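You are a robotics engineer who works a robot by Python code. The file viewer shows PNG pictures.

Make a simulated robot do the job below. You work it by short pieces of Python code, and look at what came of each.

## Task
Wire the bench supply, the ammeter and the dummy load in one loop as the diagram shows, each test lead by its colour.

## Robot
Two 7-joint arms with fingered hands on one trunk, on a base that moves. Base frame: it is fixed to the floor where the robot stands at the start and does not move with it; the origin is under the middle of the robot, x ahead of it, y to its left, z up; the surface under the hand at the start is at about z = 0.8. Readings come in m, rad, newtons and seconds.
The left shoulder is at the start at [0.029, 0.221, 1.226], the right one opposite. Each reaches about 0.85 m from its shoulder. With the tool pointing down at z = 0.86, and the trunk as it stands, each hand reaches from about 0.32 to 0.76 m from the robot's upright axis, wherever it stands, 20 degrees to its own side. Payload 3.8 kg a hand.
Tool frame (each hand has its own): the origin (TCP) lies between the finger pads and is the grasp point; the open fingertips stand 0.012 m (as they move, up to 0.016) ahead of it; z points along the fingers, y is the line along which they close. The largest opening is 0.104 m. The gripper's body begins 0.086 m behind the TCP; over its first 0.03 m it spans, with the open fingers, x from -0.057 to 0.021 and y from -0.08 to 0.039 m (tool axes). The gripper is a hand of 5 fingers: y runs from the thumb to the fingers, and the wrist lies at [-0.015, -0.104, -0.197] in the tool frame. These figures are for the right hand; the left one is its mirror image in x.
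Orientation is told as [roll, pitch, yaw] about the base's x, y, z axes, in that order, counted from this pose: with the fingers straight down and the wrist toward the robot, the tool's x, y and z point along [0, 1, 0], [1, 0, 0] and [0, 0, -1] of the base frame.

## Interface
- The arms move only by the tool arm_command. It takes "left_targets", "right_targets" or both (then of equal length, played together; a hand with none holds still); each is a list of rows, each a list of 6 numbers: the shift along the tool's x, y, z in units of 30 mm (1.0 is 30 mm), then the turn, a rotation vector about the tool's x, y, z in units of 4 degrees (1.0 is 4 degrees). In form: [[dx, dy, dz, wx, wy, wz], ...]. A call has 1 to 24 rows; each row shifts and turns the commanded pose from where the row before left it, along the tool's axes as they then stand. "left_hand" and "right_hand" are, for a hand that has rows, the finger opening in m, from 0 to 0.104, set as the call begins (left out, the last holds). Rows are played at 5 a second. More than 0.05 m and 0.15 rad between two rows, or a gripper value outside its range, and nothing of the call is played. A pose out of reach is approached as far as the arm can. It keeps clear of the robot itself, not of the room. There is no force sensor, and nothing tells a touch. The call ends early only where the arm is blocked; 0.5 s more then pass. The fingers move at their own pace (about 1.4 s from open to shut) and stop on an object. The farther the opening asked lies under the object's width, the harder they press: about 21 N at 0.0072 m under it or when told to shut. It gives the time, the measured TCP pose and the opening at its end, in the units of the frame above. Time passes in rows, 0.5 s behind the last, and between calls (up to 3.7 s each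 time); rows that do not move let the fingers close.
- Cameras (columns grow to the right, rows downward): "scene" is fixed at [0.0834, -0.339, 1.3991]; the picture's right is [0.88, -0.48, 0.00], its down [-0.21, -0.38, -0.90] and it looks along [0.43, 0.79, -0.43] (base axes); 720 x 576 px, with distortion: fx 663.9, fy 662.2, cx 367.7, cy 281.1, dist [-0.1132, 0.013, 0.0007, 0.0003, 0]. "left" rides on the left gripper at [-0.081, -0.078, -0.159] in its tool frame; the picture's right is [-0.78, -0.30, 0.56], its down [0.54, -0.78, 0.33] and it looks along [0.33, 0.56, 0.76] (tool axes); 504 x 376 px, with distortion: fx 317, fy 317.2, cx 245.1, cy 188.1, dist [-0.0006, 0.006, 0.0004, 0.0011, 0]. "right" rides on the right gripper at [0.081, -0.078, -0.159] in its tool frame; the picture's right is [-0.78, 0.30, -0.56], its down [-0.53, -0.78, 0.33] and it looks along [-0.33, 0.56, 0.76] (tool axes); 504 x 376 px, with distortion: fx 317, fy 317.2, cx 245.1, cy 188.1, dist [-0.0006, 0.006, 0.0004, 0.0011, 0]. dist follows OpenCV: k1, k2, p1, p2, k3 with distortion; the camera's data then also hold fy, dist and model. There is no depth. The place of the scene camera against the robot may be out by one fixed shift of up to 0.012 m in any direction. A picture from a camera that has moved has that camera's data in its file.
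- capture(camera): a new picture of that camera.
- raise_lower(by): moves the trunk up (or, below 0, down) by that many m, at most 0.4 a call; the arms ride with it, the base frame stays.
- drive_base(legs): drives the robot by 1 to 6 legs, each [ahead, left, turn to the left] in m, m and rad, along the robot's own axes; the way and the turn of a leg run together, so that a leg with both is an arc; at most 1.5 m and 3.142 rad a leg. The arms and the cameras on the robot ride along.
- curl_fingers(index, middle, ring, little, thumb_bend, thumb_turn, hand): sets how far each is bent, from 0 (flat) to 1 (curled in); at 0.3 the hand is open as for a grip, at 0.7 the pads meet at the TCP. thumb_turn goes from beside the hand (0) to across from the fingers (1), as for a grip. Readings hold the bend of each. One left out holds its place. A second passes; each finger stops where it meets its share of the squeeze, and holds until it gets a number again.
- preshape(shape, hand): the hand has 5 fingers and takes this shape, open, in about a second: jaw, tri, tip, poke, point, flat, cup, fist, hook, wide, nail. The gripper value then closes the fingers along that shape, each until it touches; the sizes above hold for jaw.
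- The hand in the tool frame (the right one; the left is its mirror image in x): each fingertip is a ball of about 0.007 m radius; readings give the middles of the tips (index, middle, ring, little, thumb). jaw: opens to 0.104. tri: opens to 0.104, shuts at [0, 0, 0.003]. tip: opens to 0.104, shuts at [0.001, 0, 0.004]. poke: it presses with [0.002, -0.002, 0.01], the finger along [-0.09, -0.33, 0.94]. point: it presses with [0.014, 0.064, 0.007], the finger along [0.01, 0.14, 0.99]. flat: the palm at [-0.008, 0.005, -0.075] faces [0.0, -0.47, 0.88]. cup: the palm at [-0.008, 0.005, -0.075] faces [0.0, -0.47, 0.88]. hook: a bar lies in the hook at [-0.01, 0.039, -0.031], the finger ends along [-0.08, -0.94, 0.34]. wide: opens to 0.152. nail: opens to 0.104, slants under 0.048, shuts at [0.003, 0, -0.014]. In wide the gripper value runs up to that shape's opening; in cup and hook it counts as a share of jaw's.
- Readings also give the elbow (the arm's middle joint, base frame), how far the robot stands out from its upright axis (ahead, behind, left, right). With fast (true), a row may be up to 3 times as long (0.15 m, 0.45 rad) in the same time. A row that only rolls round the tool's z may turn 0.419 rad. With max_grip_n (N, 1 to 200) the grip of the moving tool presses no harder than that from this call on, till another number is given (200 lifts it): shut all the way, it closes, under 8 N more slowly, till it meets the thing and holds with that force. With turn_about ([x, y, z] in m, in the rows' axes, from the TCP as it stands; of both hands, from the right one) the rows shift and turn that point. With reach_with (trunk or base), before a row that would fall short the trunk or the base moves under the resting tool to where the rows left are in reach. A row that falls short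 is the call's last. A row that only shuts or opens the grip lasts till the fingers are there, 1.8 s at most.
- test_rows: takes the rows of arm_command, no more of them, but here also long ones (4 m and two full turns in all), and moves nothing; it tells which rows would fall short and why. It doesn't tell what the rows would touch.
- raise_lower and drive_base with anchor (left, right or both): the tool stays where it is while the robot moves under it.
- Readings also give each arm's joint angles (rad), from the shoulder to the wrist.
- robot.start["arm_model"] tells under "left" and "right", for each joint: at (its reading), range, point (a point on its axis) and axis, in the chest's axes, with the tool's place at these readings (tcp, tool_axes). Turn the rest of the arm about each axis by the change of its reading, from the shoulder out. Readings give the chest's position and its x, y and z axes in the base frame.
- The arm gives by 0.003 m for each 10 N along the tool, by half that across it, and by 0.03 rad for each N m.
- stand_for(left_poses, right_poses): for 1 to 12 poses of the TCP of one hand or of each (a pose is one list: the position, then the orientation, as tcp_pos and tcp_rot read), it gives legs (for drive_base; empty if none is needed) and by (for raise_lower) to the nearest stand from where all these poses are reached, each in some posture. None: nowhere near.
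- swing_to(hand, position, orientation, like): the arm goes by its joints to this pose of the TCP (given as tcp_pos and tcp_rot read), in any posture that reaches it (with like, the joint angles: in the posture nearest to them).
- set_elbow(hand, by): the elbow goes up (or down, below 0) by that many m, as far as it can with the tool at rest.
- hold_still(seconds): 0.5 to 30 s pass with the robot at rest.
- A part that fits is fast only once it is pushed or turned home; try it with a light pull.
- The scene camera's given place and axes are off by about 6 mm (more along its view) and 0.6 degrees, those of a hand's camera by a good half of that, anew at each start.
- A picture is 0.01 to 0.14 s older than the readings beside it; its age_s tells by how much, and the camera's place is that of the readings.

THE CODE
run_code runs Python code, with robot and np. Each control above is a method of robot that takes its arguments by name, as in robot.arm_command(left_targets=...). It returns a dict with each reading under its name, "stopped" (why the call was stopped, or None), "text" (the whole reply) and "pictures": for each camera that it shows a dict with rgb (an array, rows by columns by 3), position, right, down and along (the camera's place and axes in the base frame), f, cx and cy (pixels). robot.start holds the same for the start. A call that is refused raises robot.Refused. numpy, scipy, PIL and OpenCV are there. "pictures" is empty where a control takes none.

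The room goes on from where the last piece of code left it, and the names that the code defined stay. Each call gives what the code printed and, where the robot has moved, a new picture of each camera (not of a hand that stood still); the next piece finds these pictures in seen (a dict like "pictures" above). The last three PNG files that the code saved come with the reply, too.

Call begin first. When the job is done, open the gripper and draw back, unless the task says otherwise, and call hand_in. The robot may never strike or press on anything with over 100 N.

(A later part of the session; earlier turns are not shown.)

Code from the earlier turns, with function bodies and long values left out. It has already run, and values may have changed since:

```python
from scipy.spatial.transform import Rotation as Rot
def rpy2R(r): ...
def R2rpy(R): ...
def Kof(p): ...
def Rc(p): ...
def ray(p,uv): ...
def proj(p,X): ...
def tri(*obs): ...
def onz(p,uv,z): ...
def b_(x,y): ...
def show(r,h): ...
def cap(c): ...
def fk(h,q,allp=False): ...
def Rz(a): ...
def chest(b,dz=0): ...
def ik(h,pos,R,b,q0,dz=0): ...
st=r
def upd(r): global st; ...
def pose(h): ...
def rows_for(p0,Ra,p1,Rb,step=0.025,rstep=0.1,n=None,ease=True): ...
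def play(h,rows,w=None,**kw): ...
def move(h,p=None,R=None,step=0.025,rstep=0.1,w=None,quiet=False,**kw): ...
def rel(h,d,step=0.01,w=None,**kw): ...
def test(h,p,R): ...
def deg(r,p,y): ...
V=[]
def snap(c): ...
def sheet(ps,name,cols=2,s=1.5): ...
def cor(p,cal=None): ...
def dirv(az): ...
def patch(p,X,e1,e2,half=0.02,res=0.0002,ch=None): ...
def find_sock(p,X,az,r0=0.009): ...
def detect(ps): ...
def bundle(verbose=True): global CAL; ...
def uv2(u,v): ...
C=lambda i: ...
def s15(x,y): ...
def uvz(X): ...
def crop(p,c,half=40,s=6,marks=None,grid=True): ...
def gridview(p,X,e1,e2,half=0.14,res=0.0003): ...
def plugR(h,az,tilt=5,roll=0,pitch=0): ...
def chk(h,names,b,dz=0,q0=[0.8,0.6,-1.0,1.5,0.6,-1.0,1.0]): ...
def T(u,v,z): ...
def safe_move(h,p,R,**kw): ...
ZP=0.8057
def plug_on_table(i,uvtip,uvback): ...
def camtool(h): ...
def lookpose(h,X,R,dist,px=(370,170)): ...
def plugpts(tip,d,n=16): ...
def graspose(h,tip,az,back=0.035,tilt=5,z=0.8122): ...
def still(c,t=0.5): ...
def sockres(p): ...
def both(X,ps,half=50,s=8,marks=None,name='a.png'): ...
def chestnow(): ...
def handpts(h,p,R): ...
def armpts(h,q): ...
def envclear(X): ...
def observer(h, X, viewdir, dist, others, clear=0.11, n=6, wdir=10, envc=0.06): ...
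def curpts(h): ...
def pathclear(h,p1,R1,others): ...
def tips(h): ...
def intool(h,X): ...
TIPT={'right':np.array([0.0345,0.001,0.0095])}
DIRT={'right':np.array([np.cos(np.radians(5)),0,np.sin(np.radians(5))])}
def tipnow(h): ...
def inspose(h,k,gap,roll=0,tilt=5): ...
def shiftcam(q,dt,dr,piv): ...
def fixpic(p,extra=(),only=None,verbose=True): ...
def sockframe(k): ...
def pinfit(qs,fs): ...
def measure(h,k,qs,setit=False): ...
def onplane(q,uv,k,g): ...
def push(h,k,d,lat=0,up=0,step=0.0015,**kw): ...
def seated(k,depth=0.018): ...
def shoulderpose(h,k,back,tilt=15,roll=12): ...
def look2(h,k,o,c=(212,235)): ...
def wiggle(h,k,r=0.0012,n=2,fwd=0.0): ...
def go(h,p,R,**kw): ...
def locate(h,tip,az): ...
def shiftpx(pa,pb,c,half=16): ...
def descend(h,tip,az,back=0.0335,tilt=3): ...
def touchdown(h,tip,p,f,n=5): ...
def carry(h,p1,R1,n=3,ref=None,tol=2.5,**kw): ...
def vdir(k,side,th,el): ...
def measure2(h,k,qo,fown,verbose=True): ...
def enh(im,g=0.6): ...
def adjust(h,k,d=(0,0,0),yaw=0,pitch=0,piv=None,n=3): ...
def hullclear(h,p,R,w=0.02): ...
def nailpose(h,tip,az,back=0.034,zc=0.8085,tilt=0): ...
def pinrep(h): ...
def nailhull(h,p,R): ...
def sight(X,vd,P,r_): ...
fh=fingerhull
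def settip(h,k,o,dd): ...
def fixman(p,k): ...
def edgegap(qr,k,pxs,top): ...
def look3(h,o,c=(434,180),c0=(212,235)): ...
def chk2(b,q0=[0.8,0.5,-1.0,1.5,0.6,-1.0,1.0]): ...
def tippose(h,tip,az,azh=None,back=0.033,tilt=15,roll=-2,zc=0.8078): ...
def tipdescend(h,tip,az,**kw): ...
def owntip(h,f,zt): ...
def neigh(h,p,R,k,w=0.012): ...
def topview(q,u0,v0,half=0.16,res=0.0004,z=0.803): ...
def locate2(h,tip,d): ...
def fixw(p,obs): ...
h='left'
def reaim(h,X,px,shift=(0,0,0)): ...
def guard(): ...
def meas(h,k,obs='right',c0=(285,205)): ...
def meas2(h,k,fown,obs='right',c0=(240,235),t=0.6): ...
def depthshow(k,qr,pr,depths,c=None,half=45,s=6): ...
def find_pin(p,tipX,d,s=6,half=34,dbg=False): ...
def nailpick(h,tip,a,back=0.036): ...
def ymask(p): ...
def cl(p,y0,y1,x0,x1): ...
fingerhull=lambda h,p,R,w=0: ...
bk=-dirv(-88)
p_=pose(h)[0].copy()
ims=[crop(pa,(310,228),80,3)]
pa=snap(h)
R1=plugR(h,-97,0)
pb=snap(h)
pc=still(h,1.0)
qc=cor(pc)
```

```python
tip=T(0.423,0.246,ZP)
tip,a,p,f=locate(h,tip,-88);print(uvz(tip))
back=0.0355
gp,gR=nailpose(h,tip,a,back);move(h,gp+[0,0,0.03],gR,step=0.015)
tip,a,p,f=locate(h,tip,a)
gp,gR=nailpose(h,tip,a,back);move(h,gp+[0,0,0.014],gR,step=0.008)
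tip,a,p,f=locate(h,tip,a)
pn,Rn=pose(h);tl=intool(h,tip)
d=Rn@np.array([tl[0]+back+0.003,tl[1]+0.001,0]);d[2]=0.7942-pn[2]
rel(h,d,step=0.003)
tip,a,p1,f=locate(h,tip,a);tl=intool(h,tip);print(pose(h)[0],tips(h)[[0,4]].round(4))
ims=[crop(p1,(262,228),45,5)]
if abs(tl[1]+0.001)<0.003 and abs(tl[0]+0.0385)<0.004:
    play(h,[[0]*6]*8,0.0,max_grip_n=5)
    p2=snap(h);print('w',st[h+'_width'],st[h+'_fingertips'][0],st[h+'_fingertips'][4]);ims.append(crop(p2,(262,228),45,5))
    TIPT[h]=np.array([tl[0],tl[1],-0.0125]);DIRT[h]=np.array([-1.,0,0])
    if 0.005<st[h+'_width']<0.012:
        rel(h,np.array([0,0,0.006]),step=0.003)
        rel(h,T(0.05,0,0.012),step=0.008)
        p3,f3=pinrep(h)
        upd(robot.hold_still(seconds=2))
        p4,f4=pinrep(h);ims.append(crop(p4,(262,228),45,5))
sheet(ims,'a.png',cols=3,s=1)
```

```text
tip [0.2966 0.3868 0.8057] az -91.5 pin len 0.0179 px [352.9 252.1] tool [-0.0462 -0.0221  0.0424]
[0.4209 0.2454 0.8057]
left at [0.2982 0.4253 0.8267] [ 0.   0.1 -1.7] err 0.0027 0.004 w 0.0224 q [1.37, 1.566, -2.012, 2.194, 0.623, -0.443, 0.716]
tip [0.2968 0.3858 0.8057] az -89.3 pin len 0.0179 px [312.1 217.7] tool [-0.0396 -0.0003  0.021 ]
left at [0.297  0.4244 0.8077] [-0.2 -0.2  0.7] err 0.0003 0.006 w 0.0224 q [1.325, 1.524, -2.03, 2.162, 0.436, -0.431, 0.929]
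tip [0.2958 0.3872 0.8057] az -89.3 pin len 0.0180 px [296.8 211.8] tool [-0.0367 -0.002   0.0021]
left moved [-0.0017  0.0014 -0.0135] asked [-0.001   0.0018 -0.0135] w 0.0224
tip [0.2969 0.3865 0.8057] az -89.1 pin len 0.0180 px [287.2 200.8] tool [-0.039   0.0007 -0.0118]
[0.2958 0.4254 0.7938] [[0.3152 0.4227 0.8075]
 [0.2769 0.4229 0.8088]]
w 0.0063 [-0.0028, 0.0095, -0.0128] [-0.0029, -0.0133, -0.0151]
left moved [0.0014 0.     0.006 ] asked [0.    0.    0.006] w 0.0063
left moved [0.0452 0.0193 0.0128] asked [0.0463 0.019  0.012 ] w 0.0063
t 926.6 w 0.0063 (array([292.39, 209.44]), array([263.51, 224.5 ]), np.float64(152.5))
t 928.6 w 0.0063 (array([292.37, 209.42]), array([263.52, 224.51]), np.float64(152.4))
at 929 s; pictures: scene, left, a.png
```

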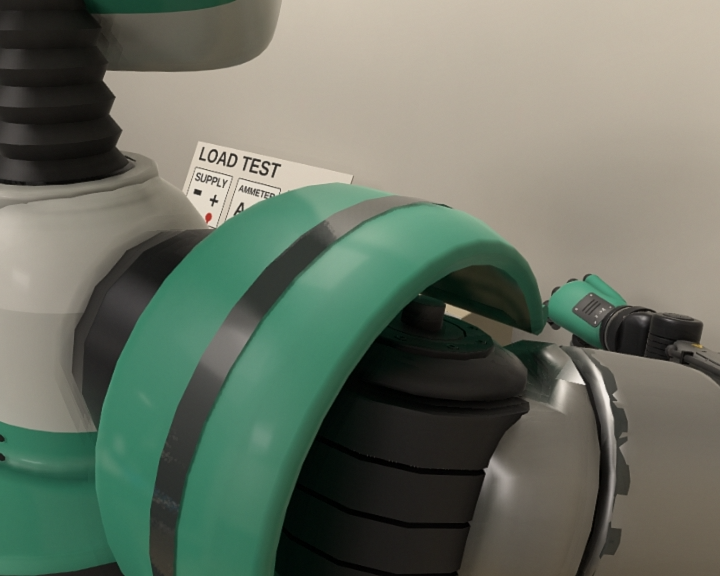

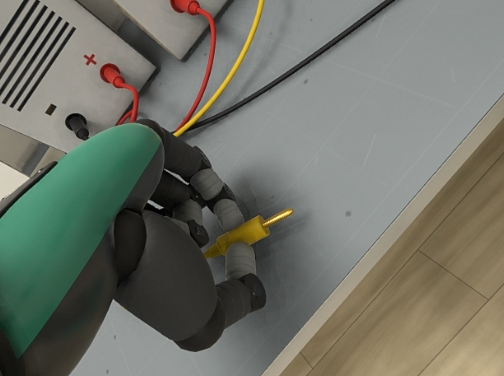

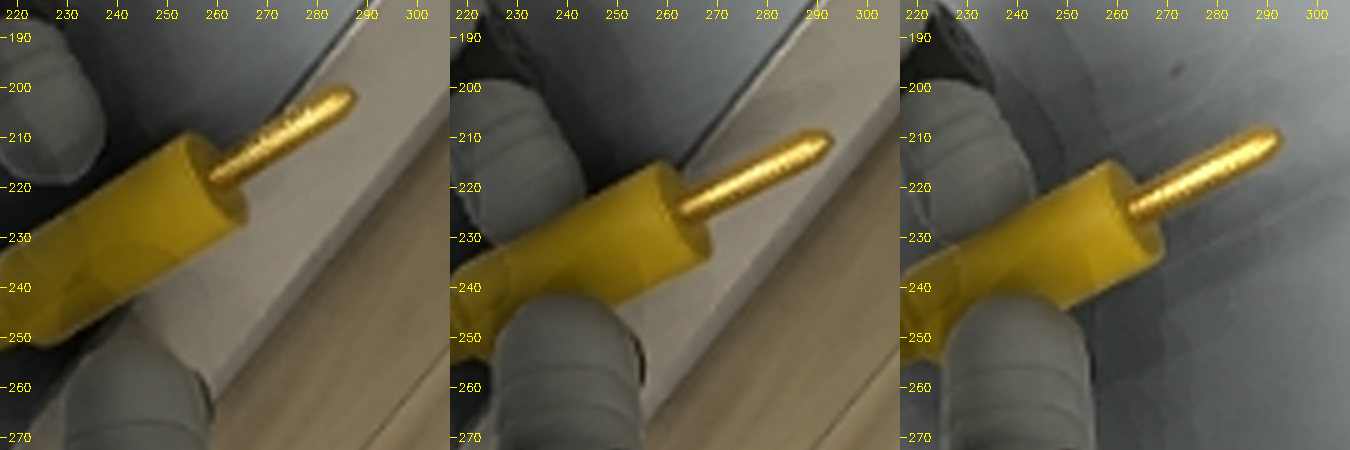

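```python
guard()
k='L+';S,F=sockframe(k)
TIPT[h]=owntip(h,f4,-0.013)[0];DIRT[h]=np.array([-0.995,-0.09,-0.04]);DIRT[h]/=np.linalg.norm(DIRT[h]);print(TIPT[h])
b=np.array(st['robot x, y, heading']);print(uvz(np.r_[b[:2],0]),b)
poses=[inspose(h,k,0.06),inspose(h,k,-0.012),shoulderpose(h,k,0.033,15,12)]
poses.append((poses[0][0]+[0,0,0.05],poses[0][1]))
for (uu,vv,hd) in [(0.085,-0.01,0.393),(0.085,-0.15,0.393),(0.05,-0.15,0.393),(0.05,-0.22,0.393),(0.02,-0.2,0.393),(0.02,-0.27,0.393),(0.05,-0.15,0.2),(0.03,-0.2,0.2)]:
    bb=np.r_[T(uu,vv,0)[:2],hd];r_=[]
    for pp_,RR_ in poses:
        q0,e_,m_,P_=ik('left',pp_,RR_,bb,np.array([0.78,0.48,-0.69,1.3,0.3,-1.6,2.0]));r_.append((round(float(e_),3),round(float(m_),2)))
    print((uu,vv,hd),r_,q0.round(2))
for pp_,RR_ in poses[:2]: print(uvz(pp_).round(3),hullclear(h,pp_,RR_)[0],neigh(h,pp_,RR_,'L-'))
```

```text
[-0.0383 -0.0071 -0.013 ]
[ 0.0846 -0.0085  0.    ] [0.0815 0.0242 0.393 ]
(0.085, -0.01, 0.393) [(0.0, 0.12), (0.011, 0.01), (0.0, 0.17), (0.0, 0.12)] [ 1.53 -0.28 -1.93  1.22  1.42 -1.86  2.83]
(0.085, -0.15, 0.393) [(0.0, 0.11), (0.0, 0.24), (0.0, 0.14), (0.0, 0.08)] [ 1.72  0.13 -2.08  1.74  1.46 -1.71  2.92]
(0.05, -0.15, 0.393) [(0.0, 0.22), (0.0, 0.24), (0.0, 0.2), (0.0, 0.19)] [ 1.68  0.13 -2.05  1.62  1.41 -1.72  2.81]
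(0.05, -0.22, 0.393) [(0.0, 0.24), (0.0, 0.27), (0.0, 0.2), (0.0, 0.23)] [ 1.68  0.37 -2.05  1.79  1.29 -1.73  2.77]
(0.02, -0.2, 0.393) [(0.0, 0.26), (0.0, 0.27), (0.0, 0.28), (0.0, 0.28)] [ 1.66  0.29 -2.03  1.64  1.31 -1.72  2.69]
(0.02, -0.27, 0.393) [(0.0, 0.25), (0.0, 0.3), (0.0, 0.34), (0.0, 0.26)] [ 1.62  0.53 -1.99  1.77  1.17 -1.74  2.62]
(0.05, -0.15, 0.2) [(0.0, 0.09), (0.0, 0.26), (0.0, 0.15), (0.0, 0.06)] [ 1.72  0.36 -2.09  1.79  1.44 -1.72  2.94]
(0.03, -0.2, 0.2) [(0.0, 0.19), (0.0, 0.27), (0.0, 0.19), (0.0, 0.16)] [ 1.67  0.55 -2.05  1.85  1.3  -1.76  2.84]
[ 0.464 -0.101  0.829] [ 90.  88.  85.  77. 101. 119. 135.  87.  89.  89.  87.  81.  70.  85.  83.  94.] 0.05
[ 0.532 -0.124  0.829] [18. 16. 13.  5. 29. 47. 63. 15. 17. 17. 15.  9.  0. 33. 83. 87.] 0.0161
at 929 s; pictures: none, as the robot has not moved
```

```python
R1=plugR(h,-85,0)
ok=carry(h,T(0.525,0.27,0.86),R1,n=1,ref=f4['tip'],tol=4)
if ok:
    r=upd(robot.drive_base(legs=[[-0.03,-0.115,0]]));print(r['stopped'],st['robot x, y, heading'],uvz(pose(h)[0]))
    pa,fa=pinrep(h)
    if fa is not None and np.linalg.norm(fa['tip']-f4['tip'])<4:
        r=upd(robot.drive_base(legs=[[-0.03,-0.115,0]]));print(r['stopped'],st['robot x, y, heading'],uvz(pose(h)[0]))
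        pb,fb=pinrep(h)
print(uvz(pose('right')[0]))
```

```text
leg 1 [0.524 0.27  0.859] w 0.0063 (array([292.4, 209.2]), array([ 0.88, -0.47]))
None [0.0954, -0.0934, 0.395] [0.4963 0.1554 0.8597]
t 931.8 w 0.0063 (array([292.14, 209.14]), array([263.53, 224.4 ]), np.float64(151.9))
None [0.1143, -0.2131, 0.395] [0.4654 0.0383 0.8597]
t 933.6 w 0.0063 (array([292.41, 209.21]), array([264.36, 223.89]), np.float64(152.4))
[ 0.6335 -0.3077  0.9638]
at 934 s; pictures: scene, right, left
```

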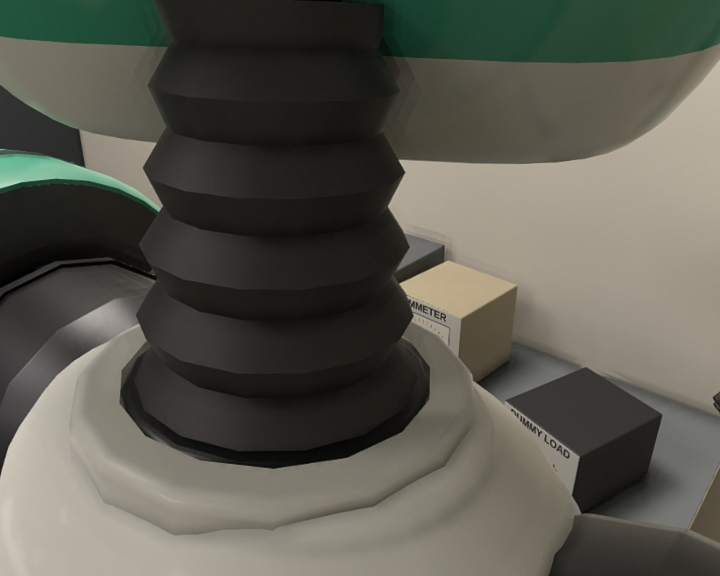

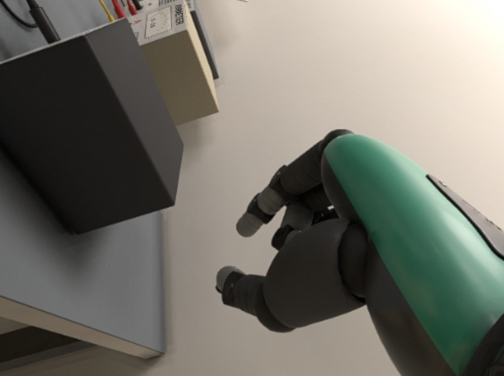

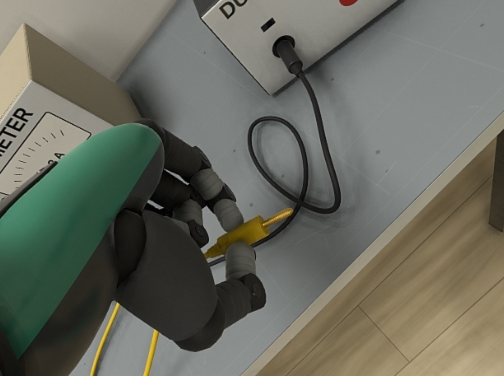

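```python
sockres(pb)
b=st['robot x, y, heading']
pi_,Ri=inspose(h,k,0.06);pA,RA=pose(h)
up_=pi_+[0,0,0.03]
rv=Rot.from_matrix(RA.T@Ri).as_rotvec()
pth=[(pA+(up_-pA)*t,RA@Rot.from_rotvec(rv*t).as_matrix()) for t in np.linspace(0,1,7)]+[(pi_,Ri)]
print([float(hullclear(h,*x)[0].min()) for x in pth],[float(neigh(h,*x,'L-')) for x in pth])
pe,Re=inspose(h,k,-0.012)
qq,e_,m_,P_=ik('left',pe,Re,b,np.array([0.78,0.48,-0.69,1.3,0.3,-1.6,2.0]));print(qq.round(2),e_,m_)
ps,Rs=shoulderpose(h,k,0.033,15,10)
qs_,e_,m_,P_=ik('left',ps,Rs,b,qq);print(qs_.round(2),e_,m_)
oth=np.vstack([armpts('left',qq)[2],armpts('left',qs_)[2]]+[handpts(h,*x) for x in pth])
o1=observer('right',S-F[0]*0.025,vdir(k,-1,70,24),0.27,oth,clear=0.115,n=8,envc=0.06)
print(test(h,up_,Ri)[:100])
```

```text
left L- [ 1.22 -1.1 ]
[97.0, 87.0, 80.0, 78.0, 78.0, 81.0, 78.0, 70.0] [0.0965, 0.0856, 0.075, 0.0656, 0.0597, 0.0587, 0.0636, 0.05]
[ 1.4   0.26 -1.84  1.29  1.03 -1.72  2.44] 1.975013576428244e-05 0.2876836191233365
[ 0.92  0.53 -1.24  1.71  0.46 -1.73  2.36] 2.1555141973130473e-05 0.27567588155663425
cost 0.05 tcp [ 0.548 -0.308  0.867] rpy [ -8. -31.  62.] cam [ 0.376 -0.319  0.951] D 0.270 px [55. 60.] env 0.063 oth 0.115 dir [-0.58 -0.7   0.41] q [ 0.53  0.79 -0.98  1.84  0.06 -0.39  0.7 ]
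every row is in reach
left fingertips at the last pose, as now bent (base frame): [[0.471, 0.093, 0.
at 934 s; pictures: scene
```

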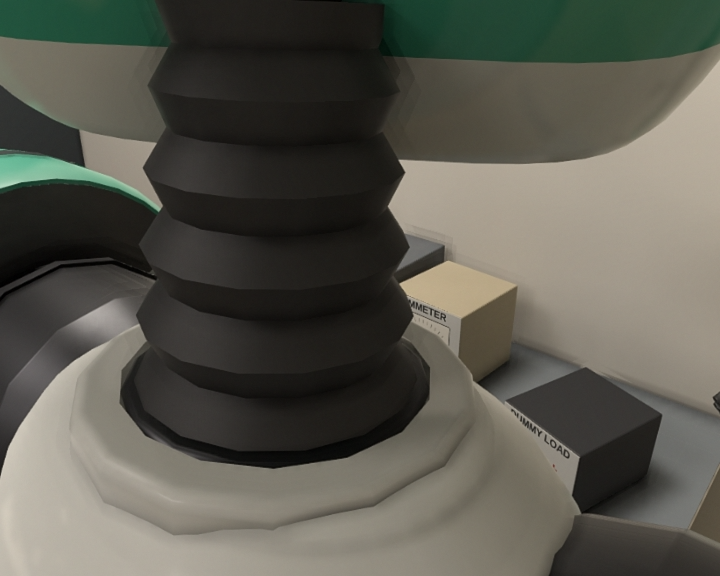

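```python
okr=go('right',o1['p'],o1['R'])
p2,R2=reaim('right',S,(82,100),(0,-0.01,0.01))
pts_=handpts('right',p2,R2);print(uvz(p2),min(envclear(x) for x in pts_),np.linalg.norm(pts_[:,None]-oth[None],axis=2).min())
go('right',p2,R2)
c_=pathclear(h,up_,Ri,curpts('right'));print(c_)
if okr and c_[1]>0.09:
    ok=carry(h,up_,Ri,n=4,ref=f4['tip'],tol=4.5)
    if ok: ok=carry(h,pi_,Ri,n=1,ref=f4['tip'],tol=4.5)
pl,fl=pinrep(h);pr=snap('right');sockres(pl);sockres(pr)
```

```text
clear (np.float64(0.063), np.float64(0.311))
right at [ 0.6226 -0.0766  0.8675] [ -8.1 -30.9  62.4] err 0.0020 0.004 w 0.0207 q [0.663, 0.853, -1.154, 1.852, -0.098, -0.394, 0.958]
[ 0.5476 -0.3084  0.8806] 0.07638074296339847 0.10770442580152002
clear (np.float64(0.063), np.float64(0.313))
right at [ 0.6253 -0.0761  0.8818] [ -6.8 -32.6  63.3] err 0.0026 0.006 w 0.0207 q [0.674, 0.878, -1.145, 1.861, -0.073, -0.339, 0.963]
(np.float64(0.049), np.float64(0.14))
  leg 1 [0.466 0.005 0.858] w 0.0063 (array([292.8, 210.4]), array([ 0.89, -0.45]))
  leg 2 [ 0.465 -0.033  0.861] w 0.0063 (array([293. , 211.4]), array([ 0.91, -0.42]))
  leg 3 [ 0.464 -0.064  0.858] w 0.0061 (array([292.2, 209.5]), array([ 0.88, -0.47]))
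  leg 4 [ 0.464 -0.102  0.858] w 0.0057 (array([292.2, 209.3]), array([ 0.88, -0.47]))
  leg 1 [ 0.466 -0.1    0.829] w 0.0057 (array([292.3, 209.2]), array([ 0.88, -0.47]))
t 943.9 w 0.0057 (array([292.31, 209.21]), array([264.01, 224.38]), np.float64(151.8))
right L- [ 0.68 -0.34]
right L+ [ 0.85 -0.15]
at 944 s; pictures: scene, right, left
```

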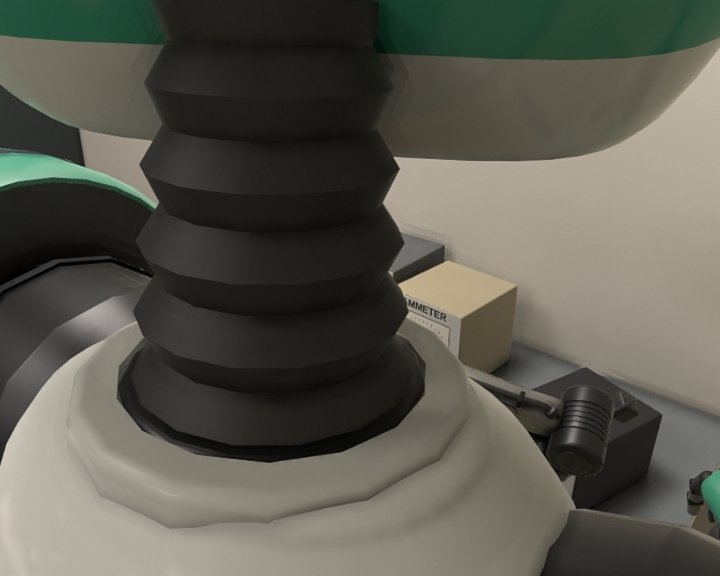

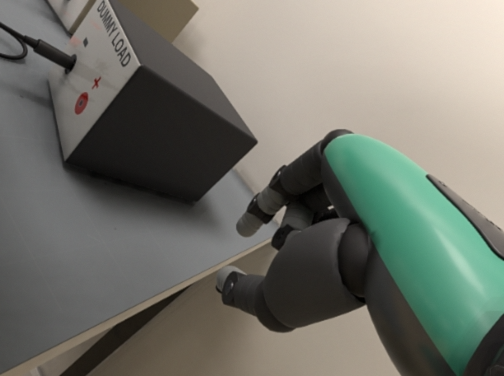

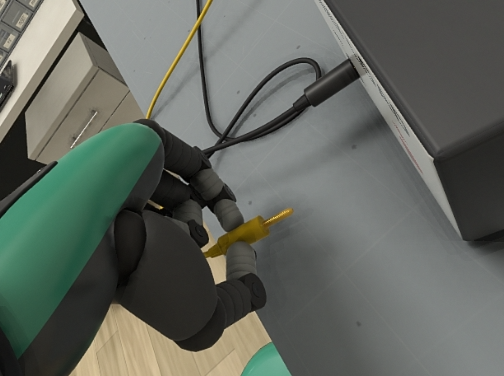

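```python
push(h,k,0.02,step=0.005)
o_,dd,ims,ql,qr,fs=meas(h,k)
sheet(ims,'a.png',cols=2,s=1.2)
```

```text
moved (fwd,left,up) mm [20.1 -1.6 -0.1] tip by reading [-38.9   0.1   0.6] w 0.0057 [-0.0028, 0.0092, -0.013] [-0.0029, -0.0131, -0.016]
tip mm (fwd,left,up) [-39.63   4.44  -3.32] dir yaw 3.1 pitch -5.5 ray miss [0.7 0.7] tool [-0.0384 -0.0026 -0.009 ] [-0.9975 -0.0368  0.0596]
   fixed 2 0 hole px [ 80.9 102.9] tip px [21.6 76.1] own [292.3 209.3] w 0.0057 by reading [-39.1   0.1   0.6]
at 946 s; pictures: scene, left, a.png
```

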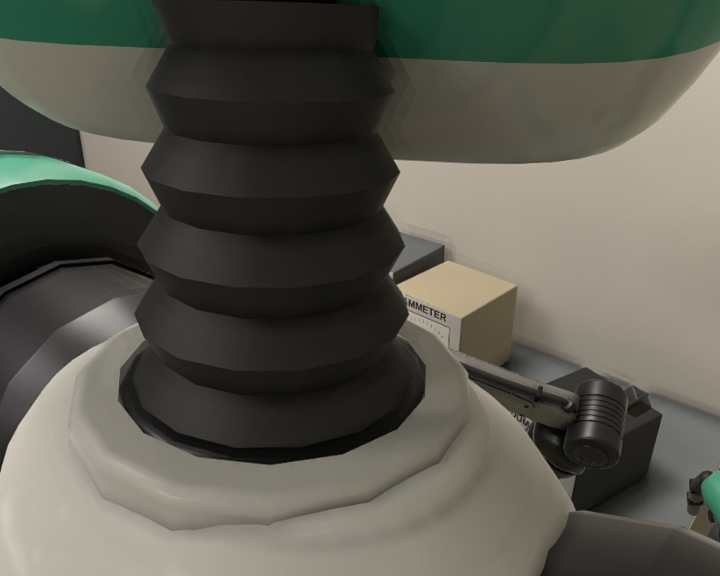

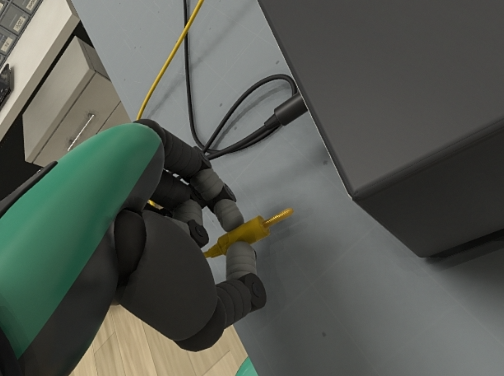

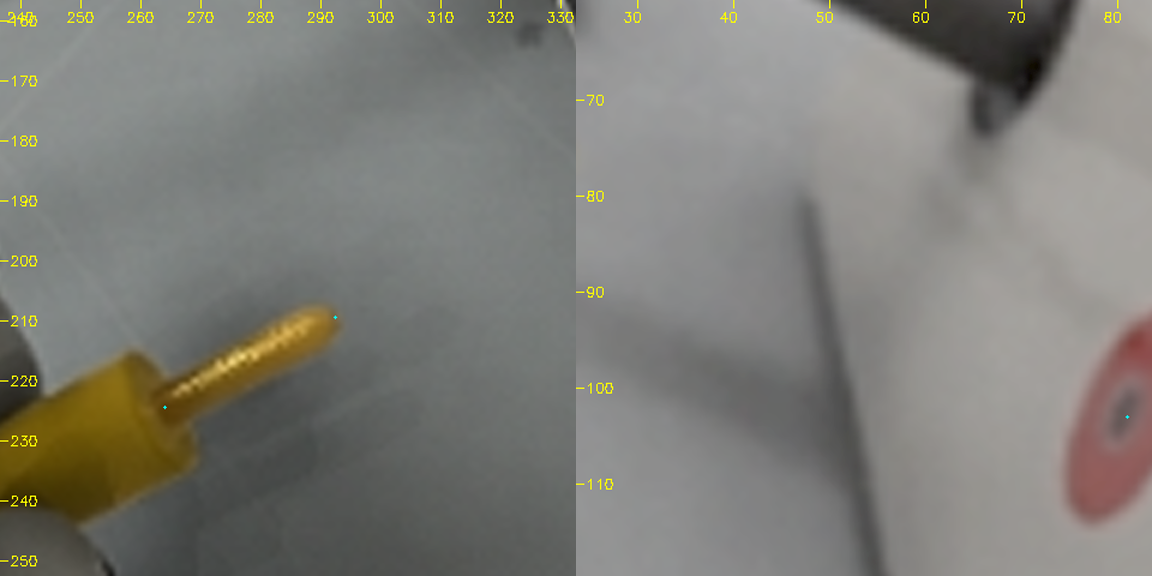

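```python
TIPT[h]=np.array([-0.0384,-0.0026,-0.009]);DIRT[h]=np.array([-0.9975,-0.0368,0.0596]);fown=dict(fs[0])
adjust(h,k,d=(0.010,-0.0044,0.0033),yaw=-3.1,pitch=5.5,n=6)
o_,dd,ims,ql,qr,fs=meas(h,k)
ims.append(enh(crop(V[-1],(45,85),48,5)))
sheet(ims,'a.png',cols=3,s=1.1)
```

```text
tip mm (fwd,left,up) [-29.46  -0.51   0.06] dir yaw -1.1 pitch 0.3 ray miss [0.78 0.78] tool [-0.0373 -0.0032 -0.0106] [-0.9974 -0.0487  0.0537]
   fixed 2 0 hole px [ 81.  102.9] tip px [40.3 83.6] own [292.4 209.4] w 0.0067 by reading [-28.3   0.1  -1.5]
at 948 s; pictures: scene, left, a.png
```

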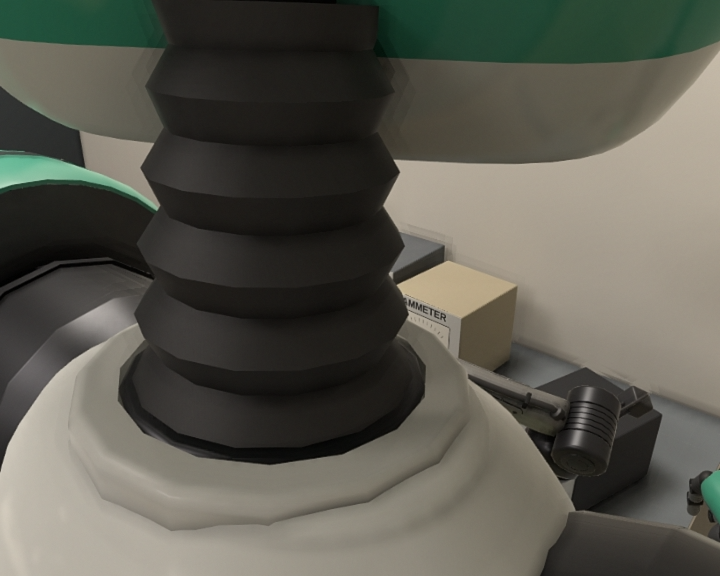

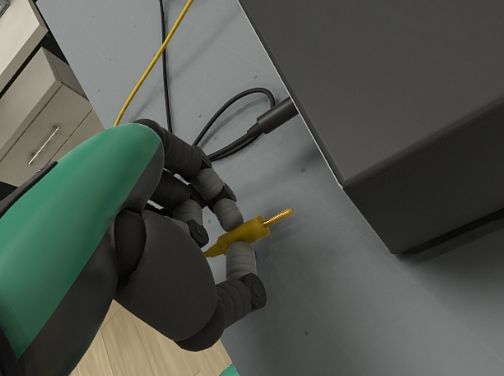

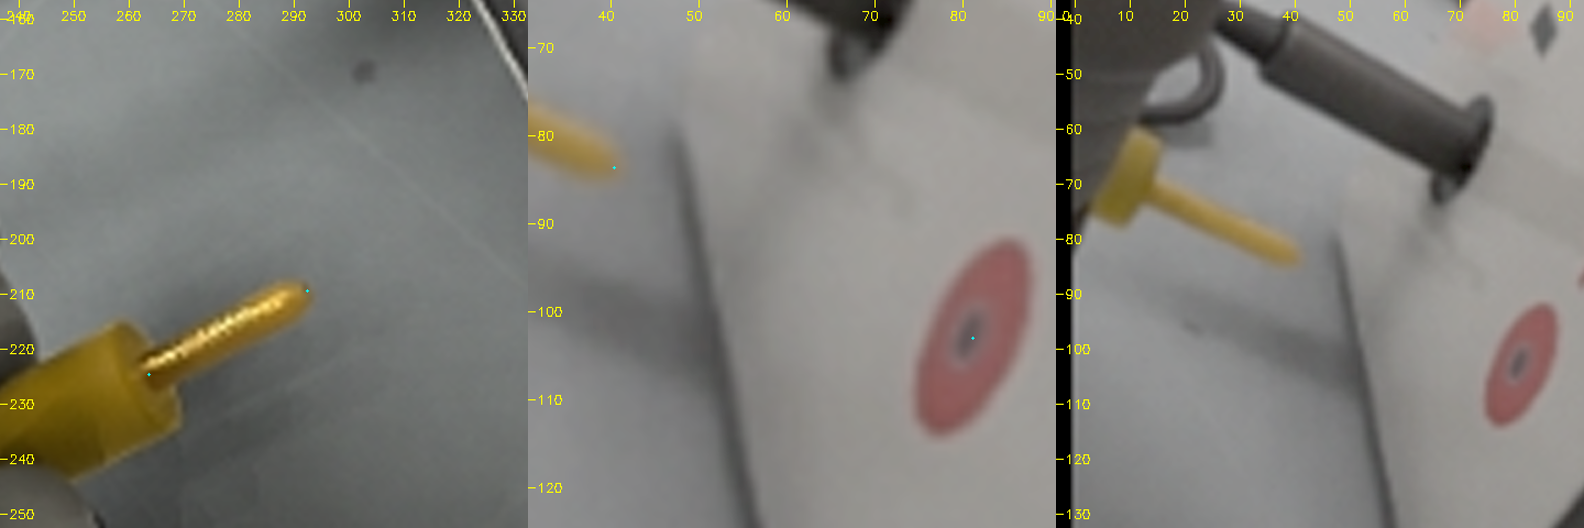

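```python
TIPT[h]=np.array([-0.0378,-0.0029,-0.010]);fown=dict(fs[0])
adjust(h,k,d=(0.014,0.0003,0.0),yaw=0.8,n=5)
o_,dd,ims,qr,f=meas2(h,k,fown);out=ims;qA=qr
push(h,k,-o_[0]-0.0025,lat=-0.6*o_[1],up=-0.6*o_[2],step=0.003)
o_,dd,ims,qr,f=meas2(h,k,fown);out+=ims
sheet(out,'a.png',s=1.1)
pp_,RR_=pose(h);print(hullclear(h,pp_+F[0]*0.016,RR_)[0],neigh(h,pp_+F[0]*0.016,RR_,'L-'))
```

```text
tip mm (fwd,left,up) [-15.26   0.61  -0.66] dir yaw 0.9 pitch -1.5 ray miss [0.54 0.54] tool [-0.0384 -0.0023 -0.0104]
   fixed 2 hole px [ 81.1 102.8] tip px [60.3 93.1] base px [34.4 80.6] w 0.0067 by reading [-15.8  -0.   -1. ]
moved (fwd,left,up) mm [12.  -1.3  1.7] tip by reading [-3.7 -1.4  0.7] w 0.0059 [-0.0039, 0.0098, -0.013] [-0.0029, -0.0131, -0.016]
tip mm (fwd,left,up) [-2.22  1.38 -0.91] dir yaw -0.4 pitch 1.1 ray miss [0.84 0.84] tool [-0.0397 -0.0003 -0.0085]
   fixed 1 hole px [ 81.  103.1] tip px [ 76.8 100.6] base px [52.5 89.7] w 0.0059 by reading [-4.  -1.3  0.5]
[17. 15. 13. 10. 28. 47. 65. 15. 17. 18. 18. 14.  8. 40. 94. 94.] 0.0179
at 952 s; pictures: scene, left, a.png
```

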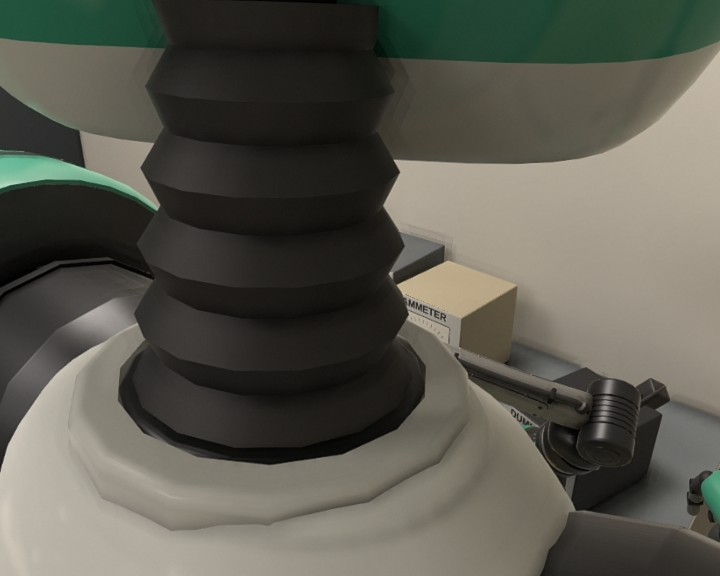

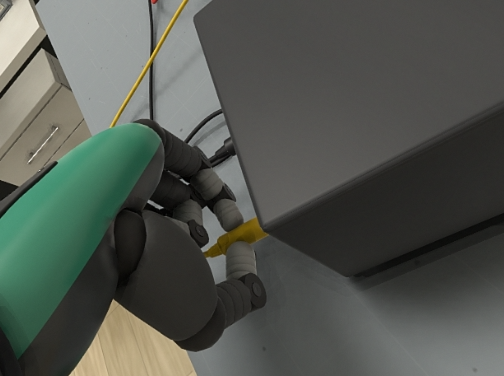

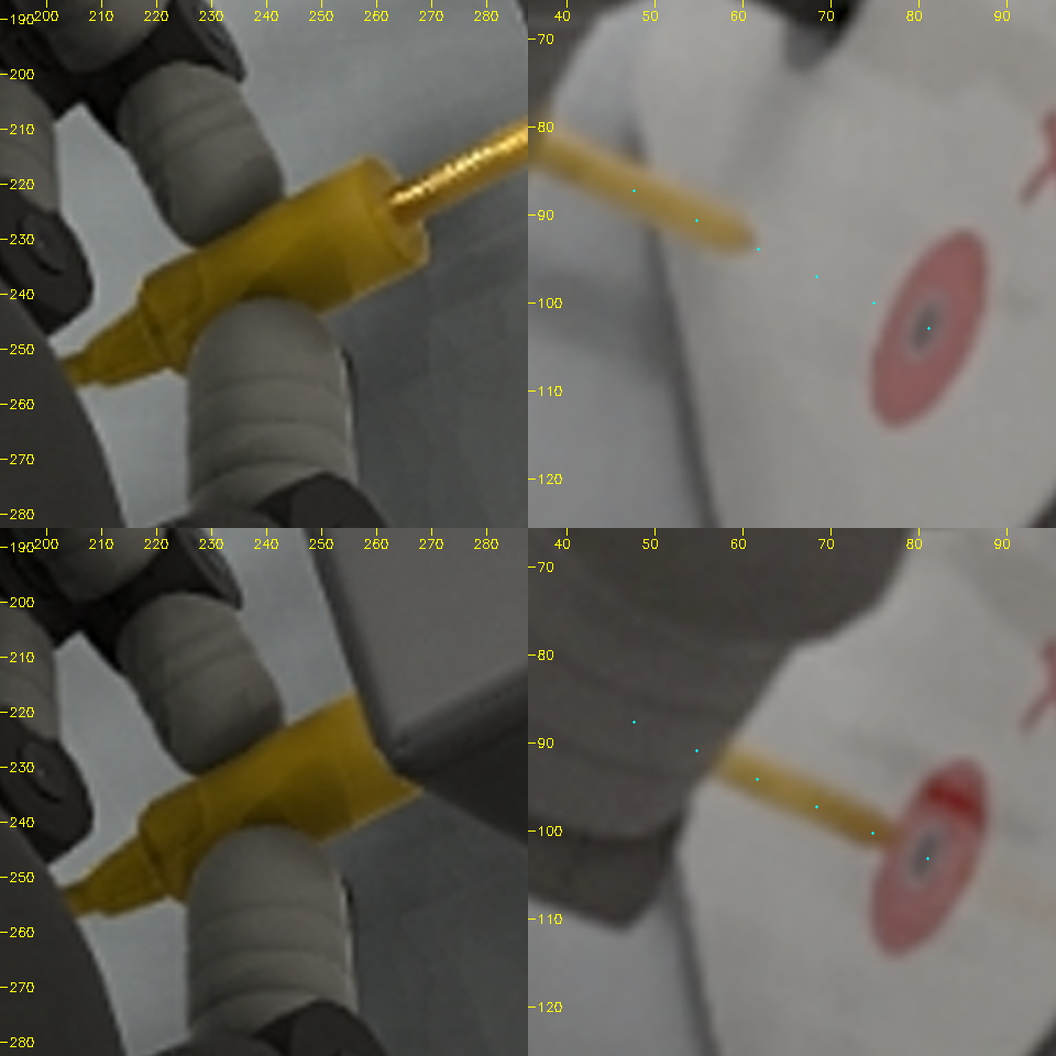

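```python
out=[]
push(h,k,0.0048,lat=-0.0001,up=0.0001)
pr=still('right');out.append(depthshow(k,qA,pr,[0.002],half=48,s=5));out.append(crop(snap(h),(240,235),48,5))
push(h,k,0.0045)
pr=still('right');out.append(depthshow(k,qA,pr,[0.0065],half=48,s=5));out.append(crop(snap(h),(240,235),48,5))
sheet(out,'a.png',s=1.1)
```

```text
moved (fwd,left,up) mm [ 5.9  1.7 -0.1] tip by reading [1.9 0.3 0.4] w 0.0059 [-0.0039, 0.0098, -0.013] [-0.0029, -0.0131, -0.016]
moved (fwd,left,up) mm [ 4.3 -0.9 -0.3] tip by reading [ 6.1 -0.5  0.2] w 0.0059 [-0.0027, 0.0091, -0.0127] [-0.0029, -0.0131, -0.016]
at 955 s; pictures: scene, left, a.png
```

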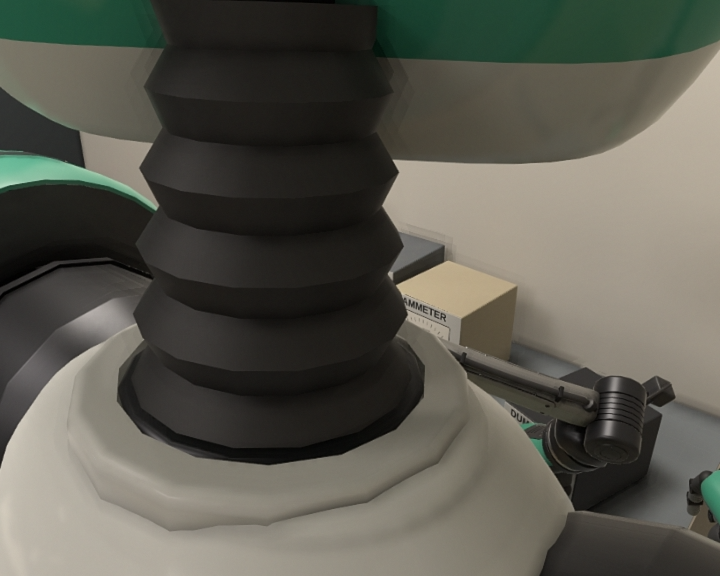

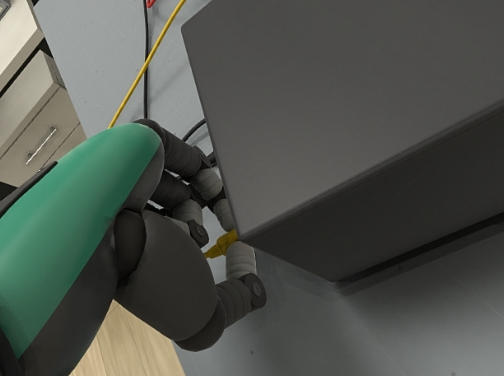

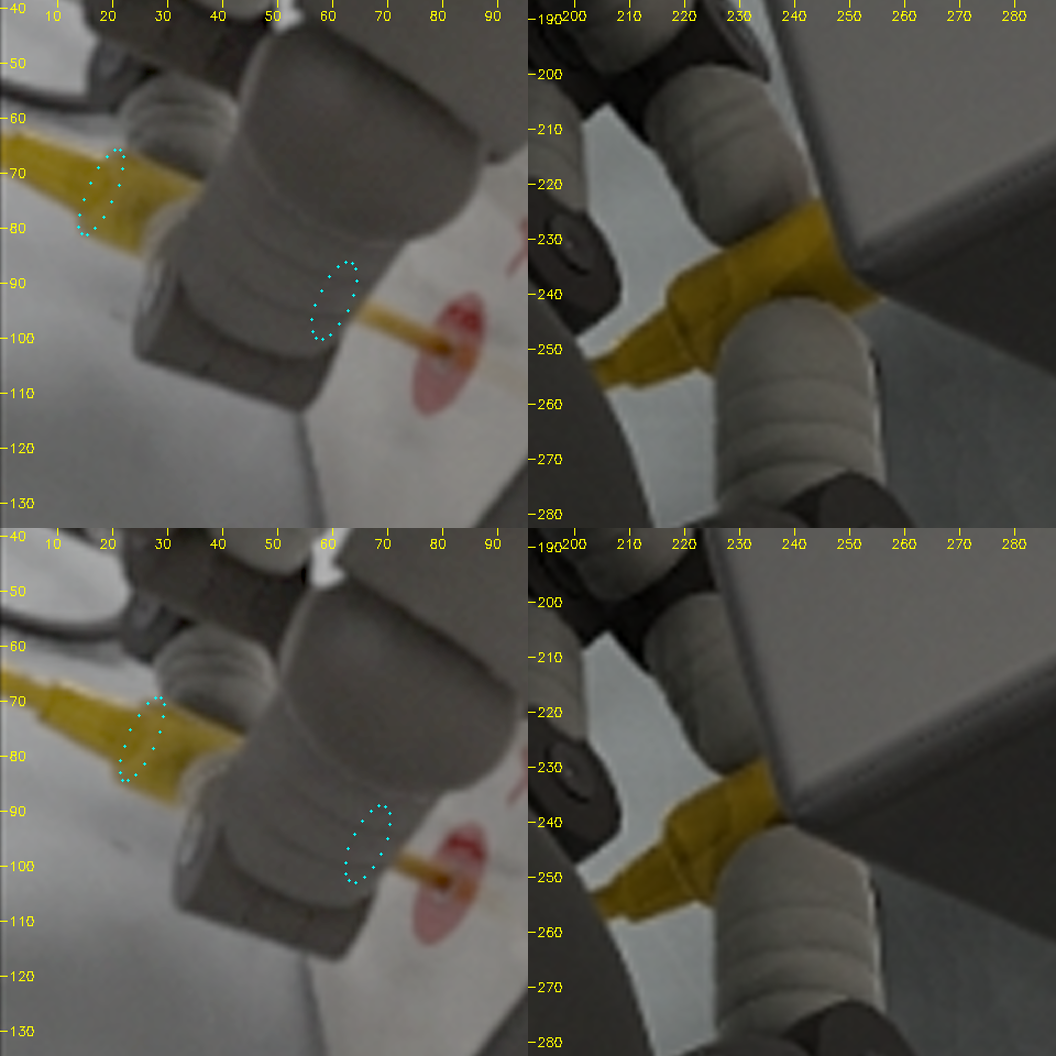

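```python
play(h,[[0]*6]*3,0.0,max_grip_n=12)
out=[]
for fw,dp in ((0.004,0.0105),(0.0035,0.0135)):
    wiggle(h,k,r=0.0008,n=1,fwd=fw)
    print(st['left_width'],(F@(tipnow(h)[0]-S)*1000).round(1),hullclear(h,*pose(h))[0])
    pr=still('right');out.append(depthshow(k,qA,pr,[dp],half=48,s=5))
sheet(out,'a.png',s=1.2)
```

```text
0.0046 [9.1 0.2 0.6] [19. 18. 16. 13. 31. 50. 67. 17. 20. 21. 20. 16. 10. 41. 93. 94.]
0.0049 [12.8 -0.6  1.1] [16. 14. 12.  9. 28. 46. 64. 14. 16. 17. 17. 13.  7. 40. 94. 95.]
at 961 s; pictures: scene, left, a.png
```

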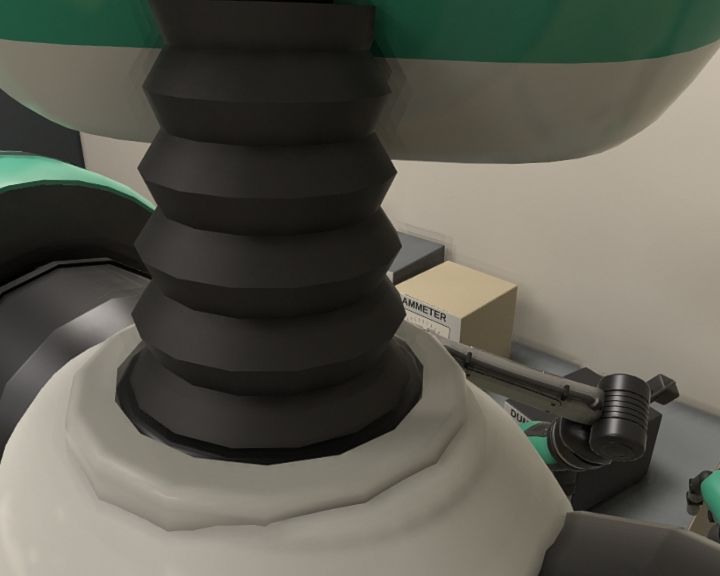

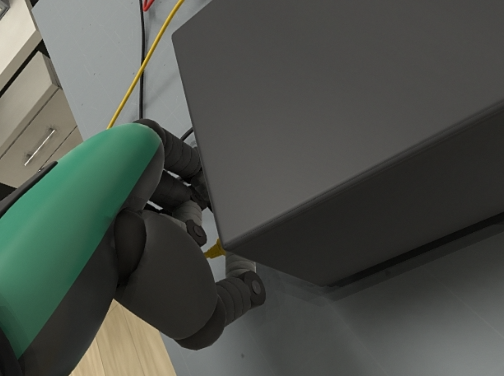

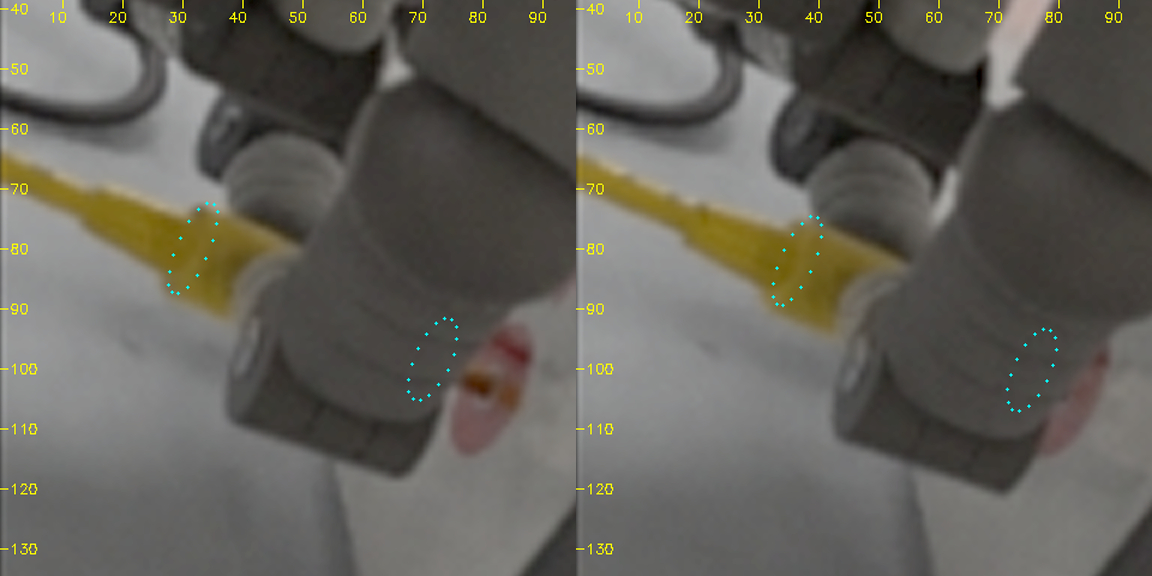

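```python
play(h,[[0]*6]*5,0.020)
push(h,k,-0.003,up=0.002)
push(h,k,-0.010,up=0.024,step=0.005)
pr1=still('right');i1=depthshow(k,qA,pr1,[0.013],half=48,s=5)
push(h,k,-0.04,lat=0.0,up=0.07,step=0.02)
print(hullclear(h,*pose(h))[0].min())
upd(robot.preshape(shape='tip',hand=h));play(h,[[0]*6]*6,0.021);fingerhull=fh
for rl in (8,12):
    ps,Rs=shoulderpose(h,k,0.041,15,rl);ps2,Rs2=shoulderpose(h,k,0.030,15,rl)
    print(rl,hullclear(h,ps2,Rs2,0.005)[0].min(),neigh(h,ps,Rs,'L-',0.021),neigh(h,ps2,Rs2,'L-',0.005),np.linalg.norm(handpts(h,ps2,Rs2)[:,None]-curpts('right')[None],axis=2).min().round(3),test(h,ps,Rs)[:21])
sheet([i1],'a.png',cols=1,s=1.2);print(st['left_joint angles'])
```

```text
moved (fwd,left,up) mm [-2.8  1.1  2.1] tip by reading [10.3 -0.6  1.7] w 0.0204 [-0.0027, 0.0178, -0.0145] [-0.0019, -0.0183, -0.0145]
moved (fwd,left,up) mm [-9.4 -0.1 24.6] tip by reading [ 0.9 -0.7 26.3] w 0.0204 [-0.0027, 0.0178, -0.0145] [-0.0019, -0.0183, -0.0145]
moved (fwd,left,up) mm [-41.3   0.8  69.1] tip by reading [-40.2   0.   95.3] w 0.0204 [-0.0027, 0.0178, -0.0145] [-0.0019, -0.0183, -0.0145]
74.0
8 22.0 0.0162 0.0224 0.16 every row is in reach
12 22.0 0.0148 0.0197 0.172 every row is in reach
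[1.421, 0.515, -1.646, 1.789, 0.946, -1.948, 2.541]
at 972 s; pictures: scene, left, a.png
```

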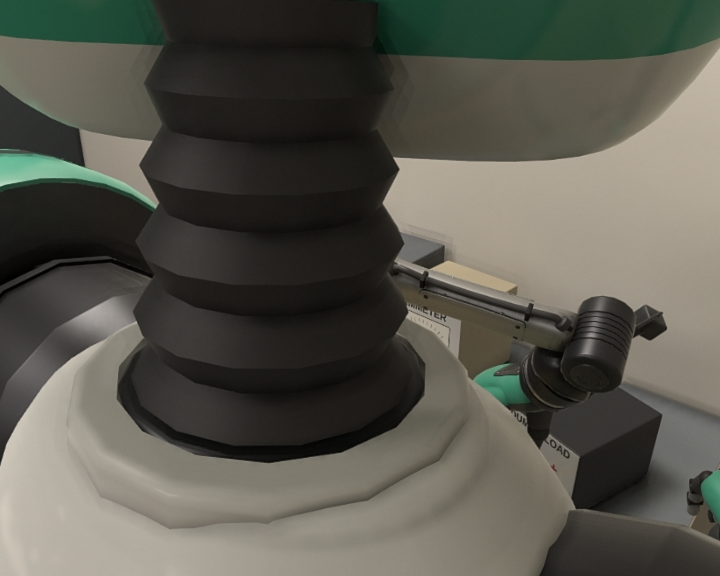

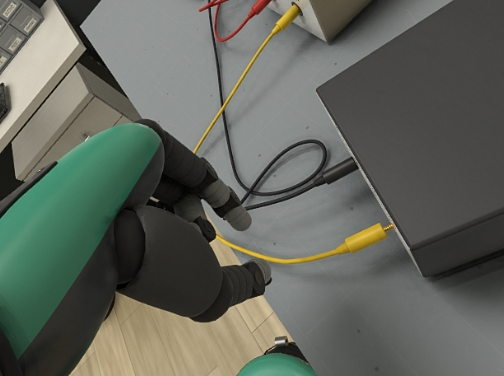

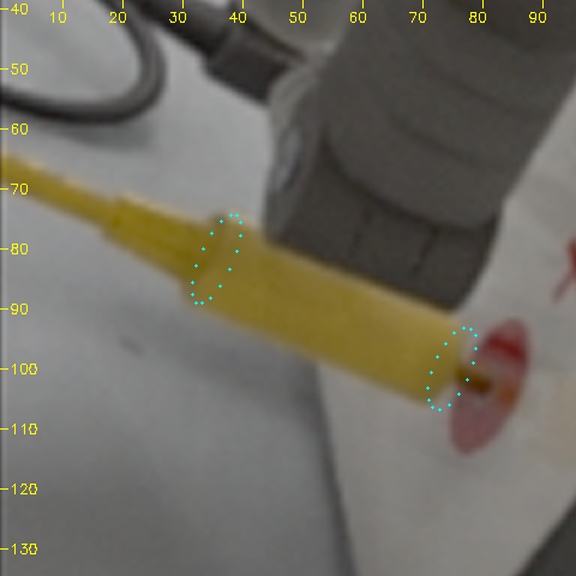

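```python
guard()
ps,Rs=shoulderpose(h,k,0.041,15,12)
move(h,ps+[0,0,0.03],Rs,step=0.015,rstep=0.07)
move(h,ps+[0,0,0.012],Rs,step=0.008)
pl=still(h);i1=crop(pl,(280,235),48,5,marks=[(262.5,241)])
move(h,ps+[0,0,0.0005],Rs,step=0.003)
pl=still(h);i2=crop(pl,(280,235),48,5,marks=[(258,238.5)])
pr=snap('right');qr=fixpic(pr)
i3=depthshow(k,qr,pr,[0.012],half=48,s=5)
print((F@(tips(h)[[0,4]]-S).T*1000).T.round(1))
sheet([i1,i2,i3],'a.png',cols=3,s=1)
```

```text
left at [0.5252 0.0844 0.8749] [-14.7  12.3  92.9] err 0.0020 0.007 w 0.0198 q [1.306, 0.618, -1.618, 1.777, 0.81, -1.6, 2.564]
left at [0.5257 0.0825 0.8558] [-15.1  11.8  93.4] err 0.0007 0.008 w 0.0198 q [1.297, 0.597, -1.658, 1.749, 0.787, -1.571, 2.597]
left at [0.5256 0.0815 0.8435] [-15.1  11.8  92.8] err 0.0016 0.005 w 0.0198 q [1.278, 0.593, -1.667, 1.733, 0.766, -1.548, 2.595]
fix right 2 [-0.3  0.8 -0.2 -1.3 -0.1 -0.1] res 0.9
[[-40.4  15.3  -3.7]
 [-41.2 -18.5   4.8]]
at 977 s; pictures: scene, left, a.png
```

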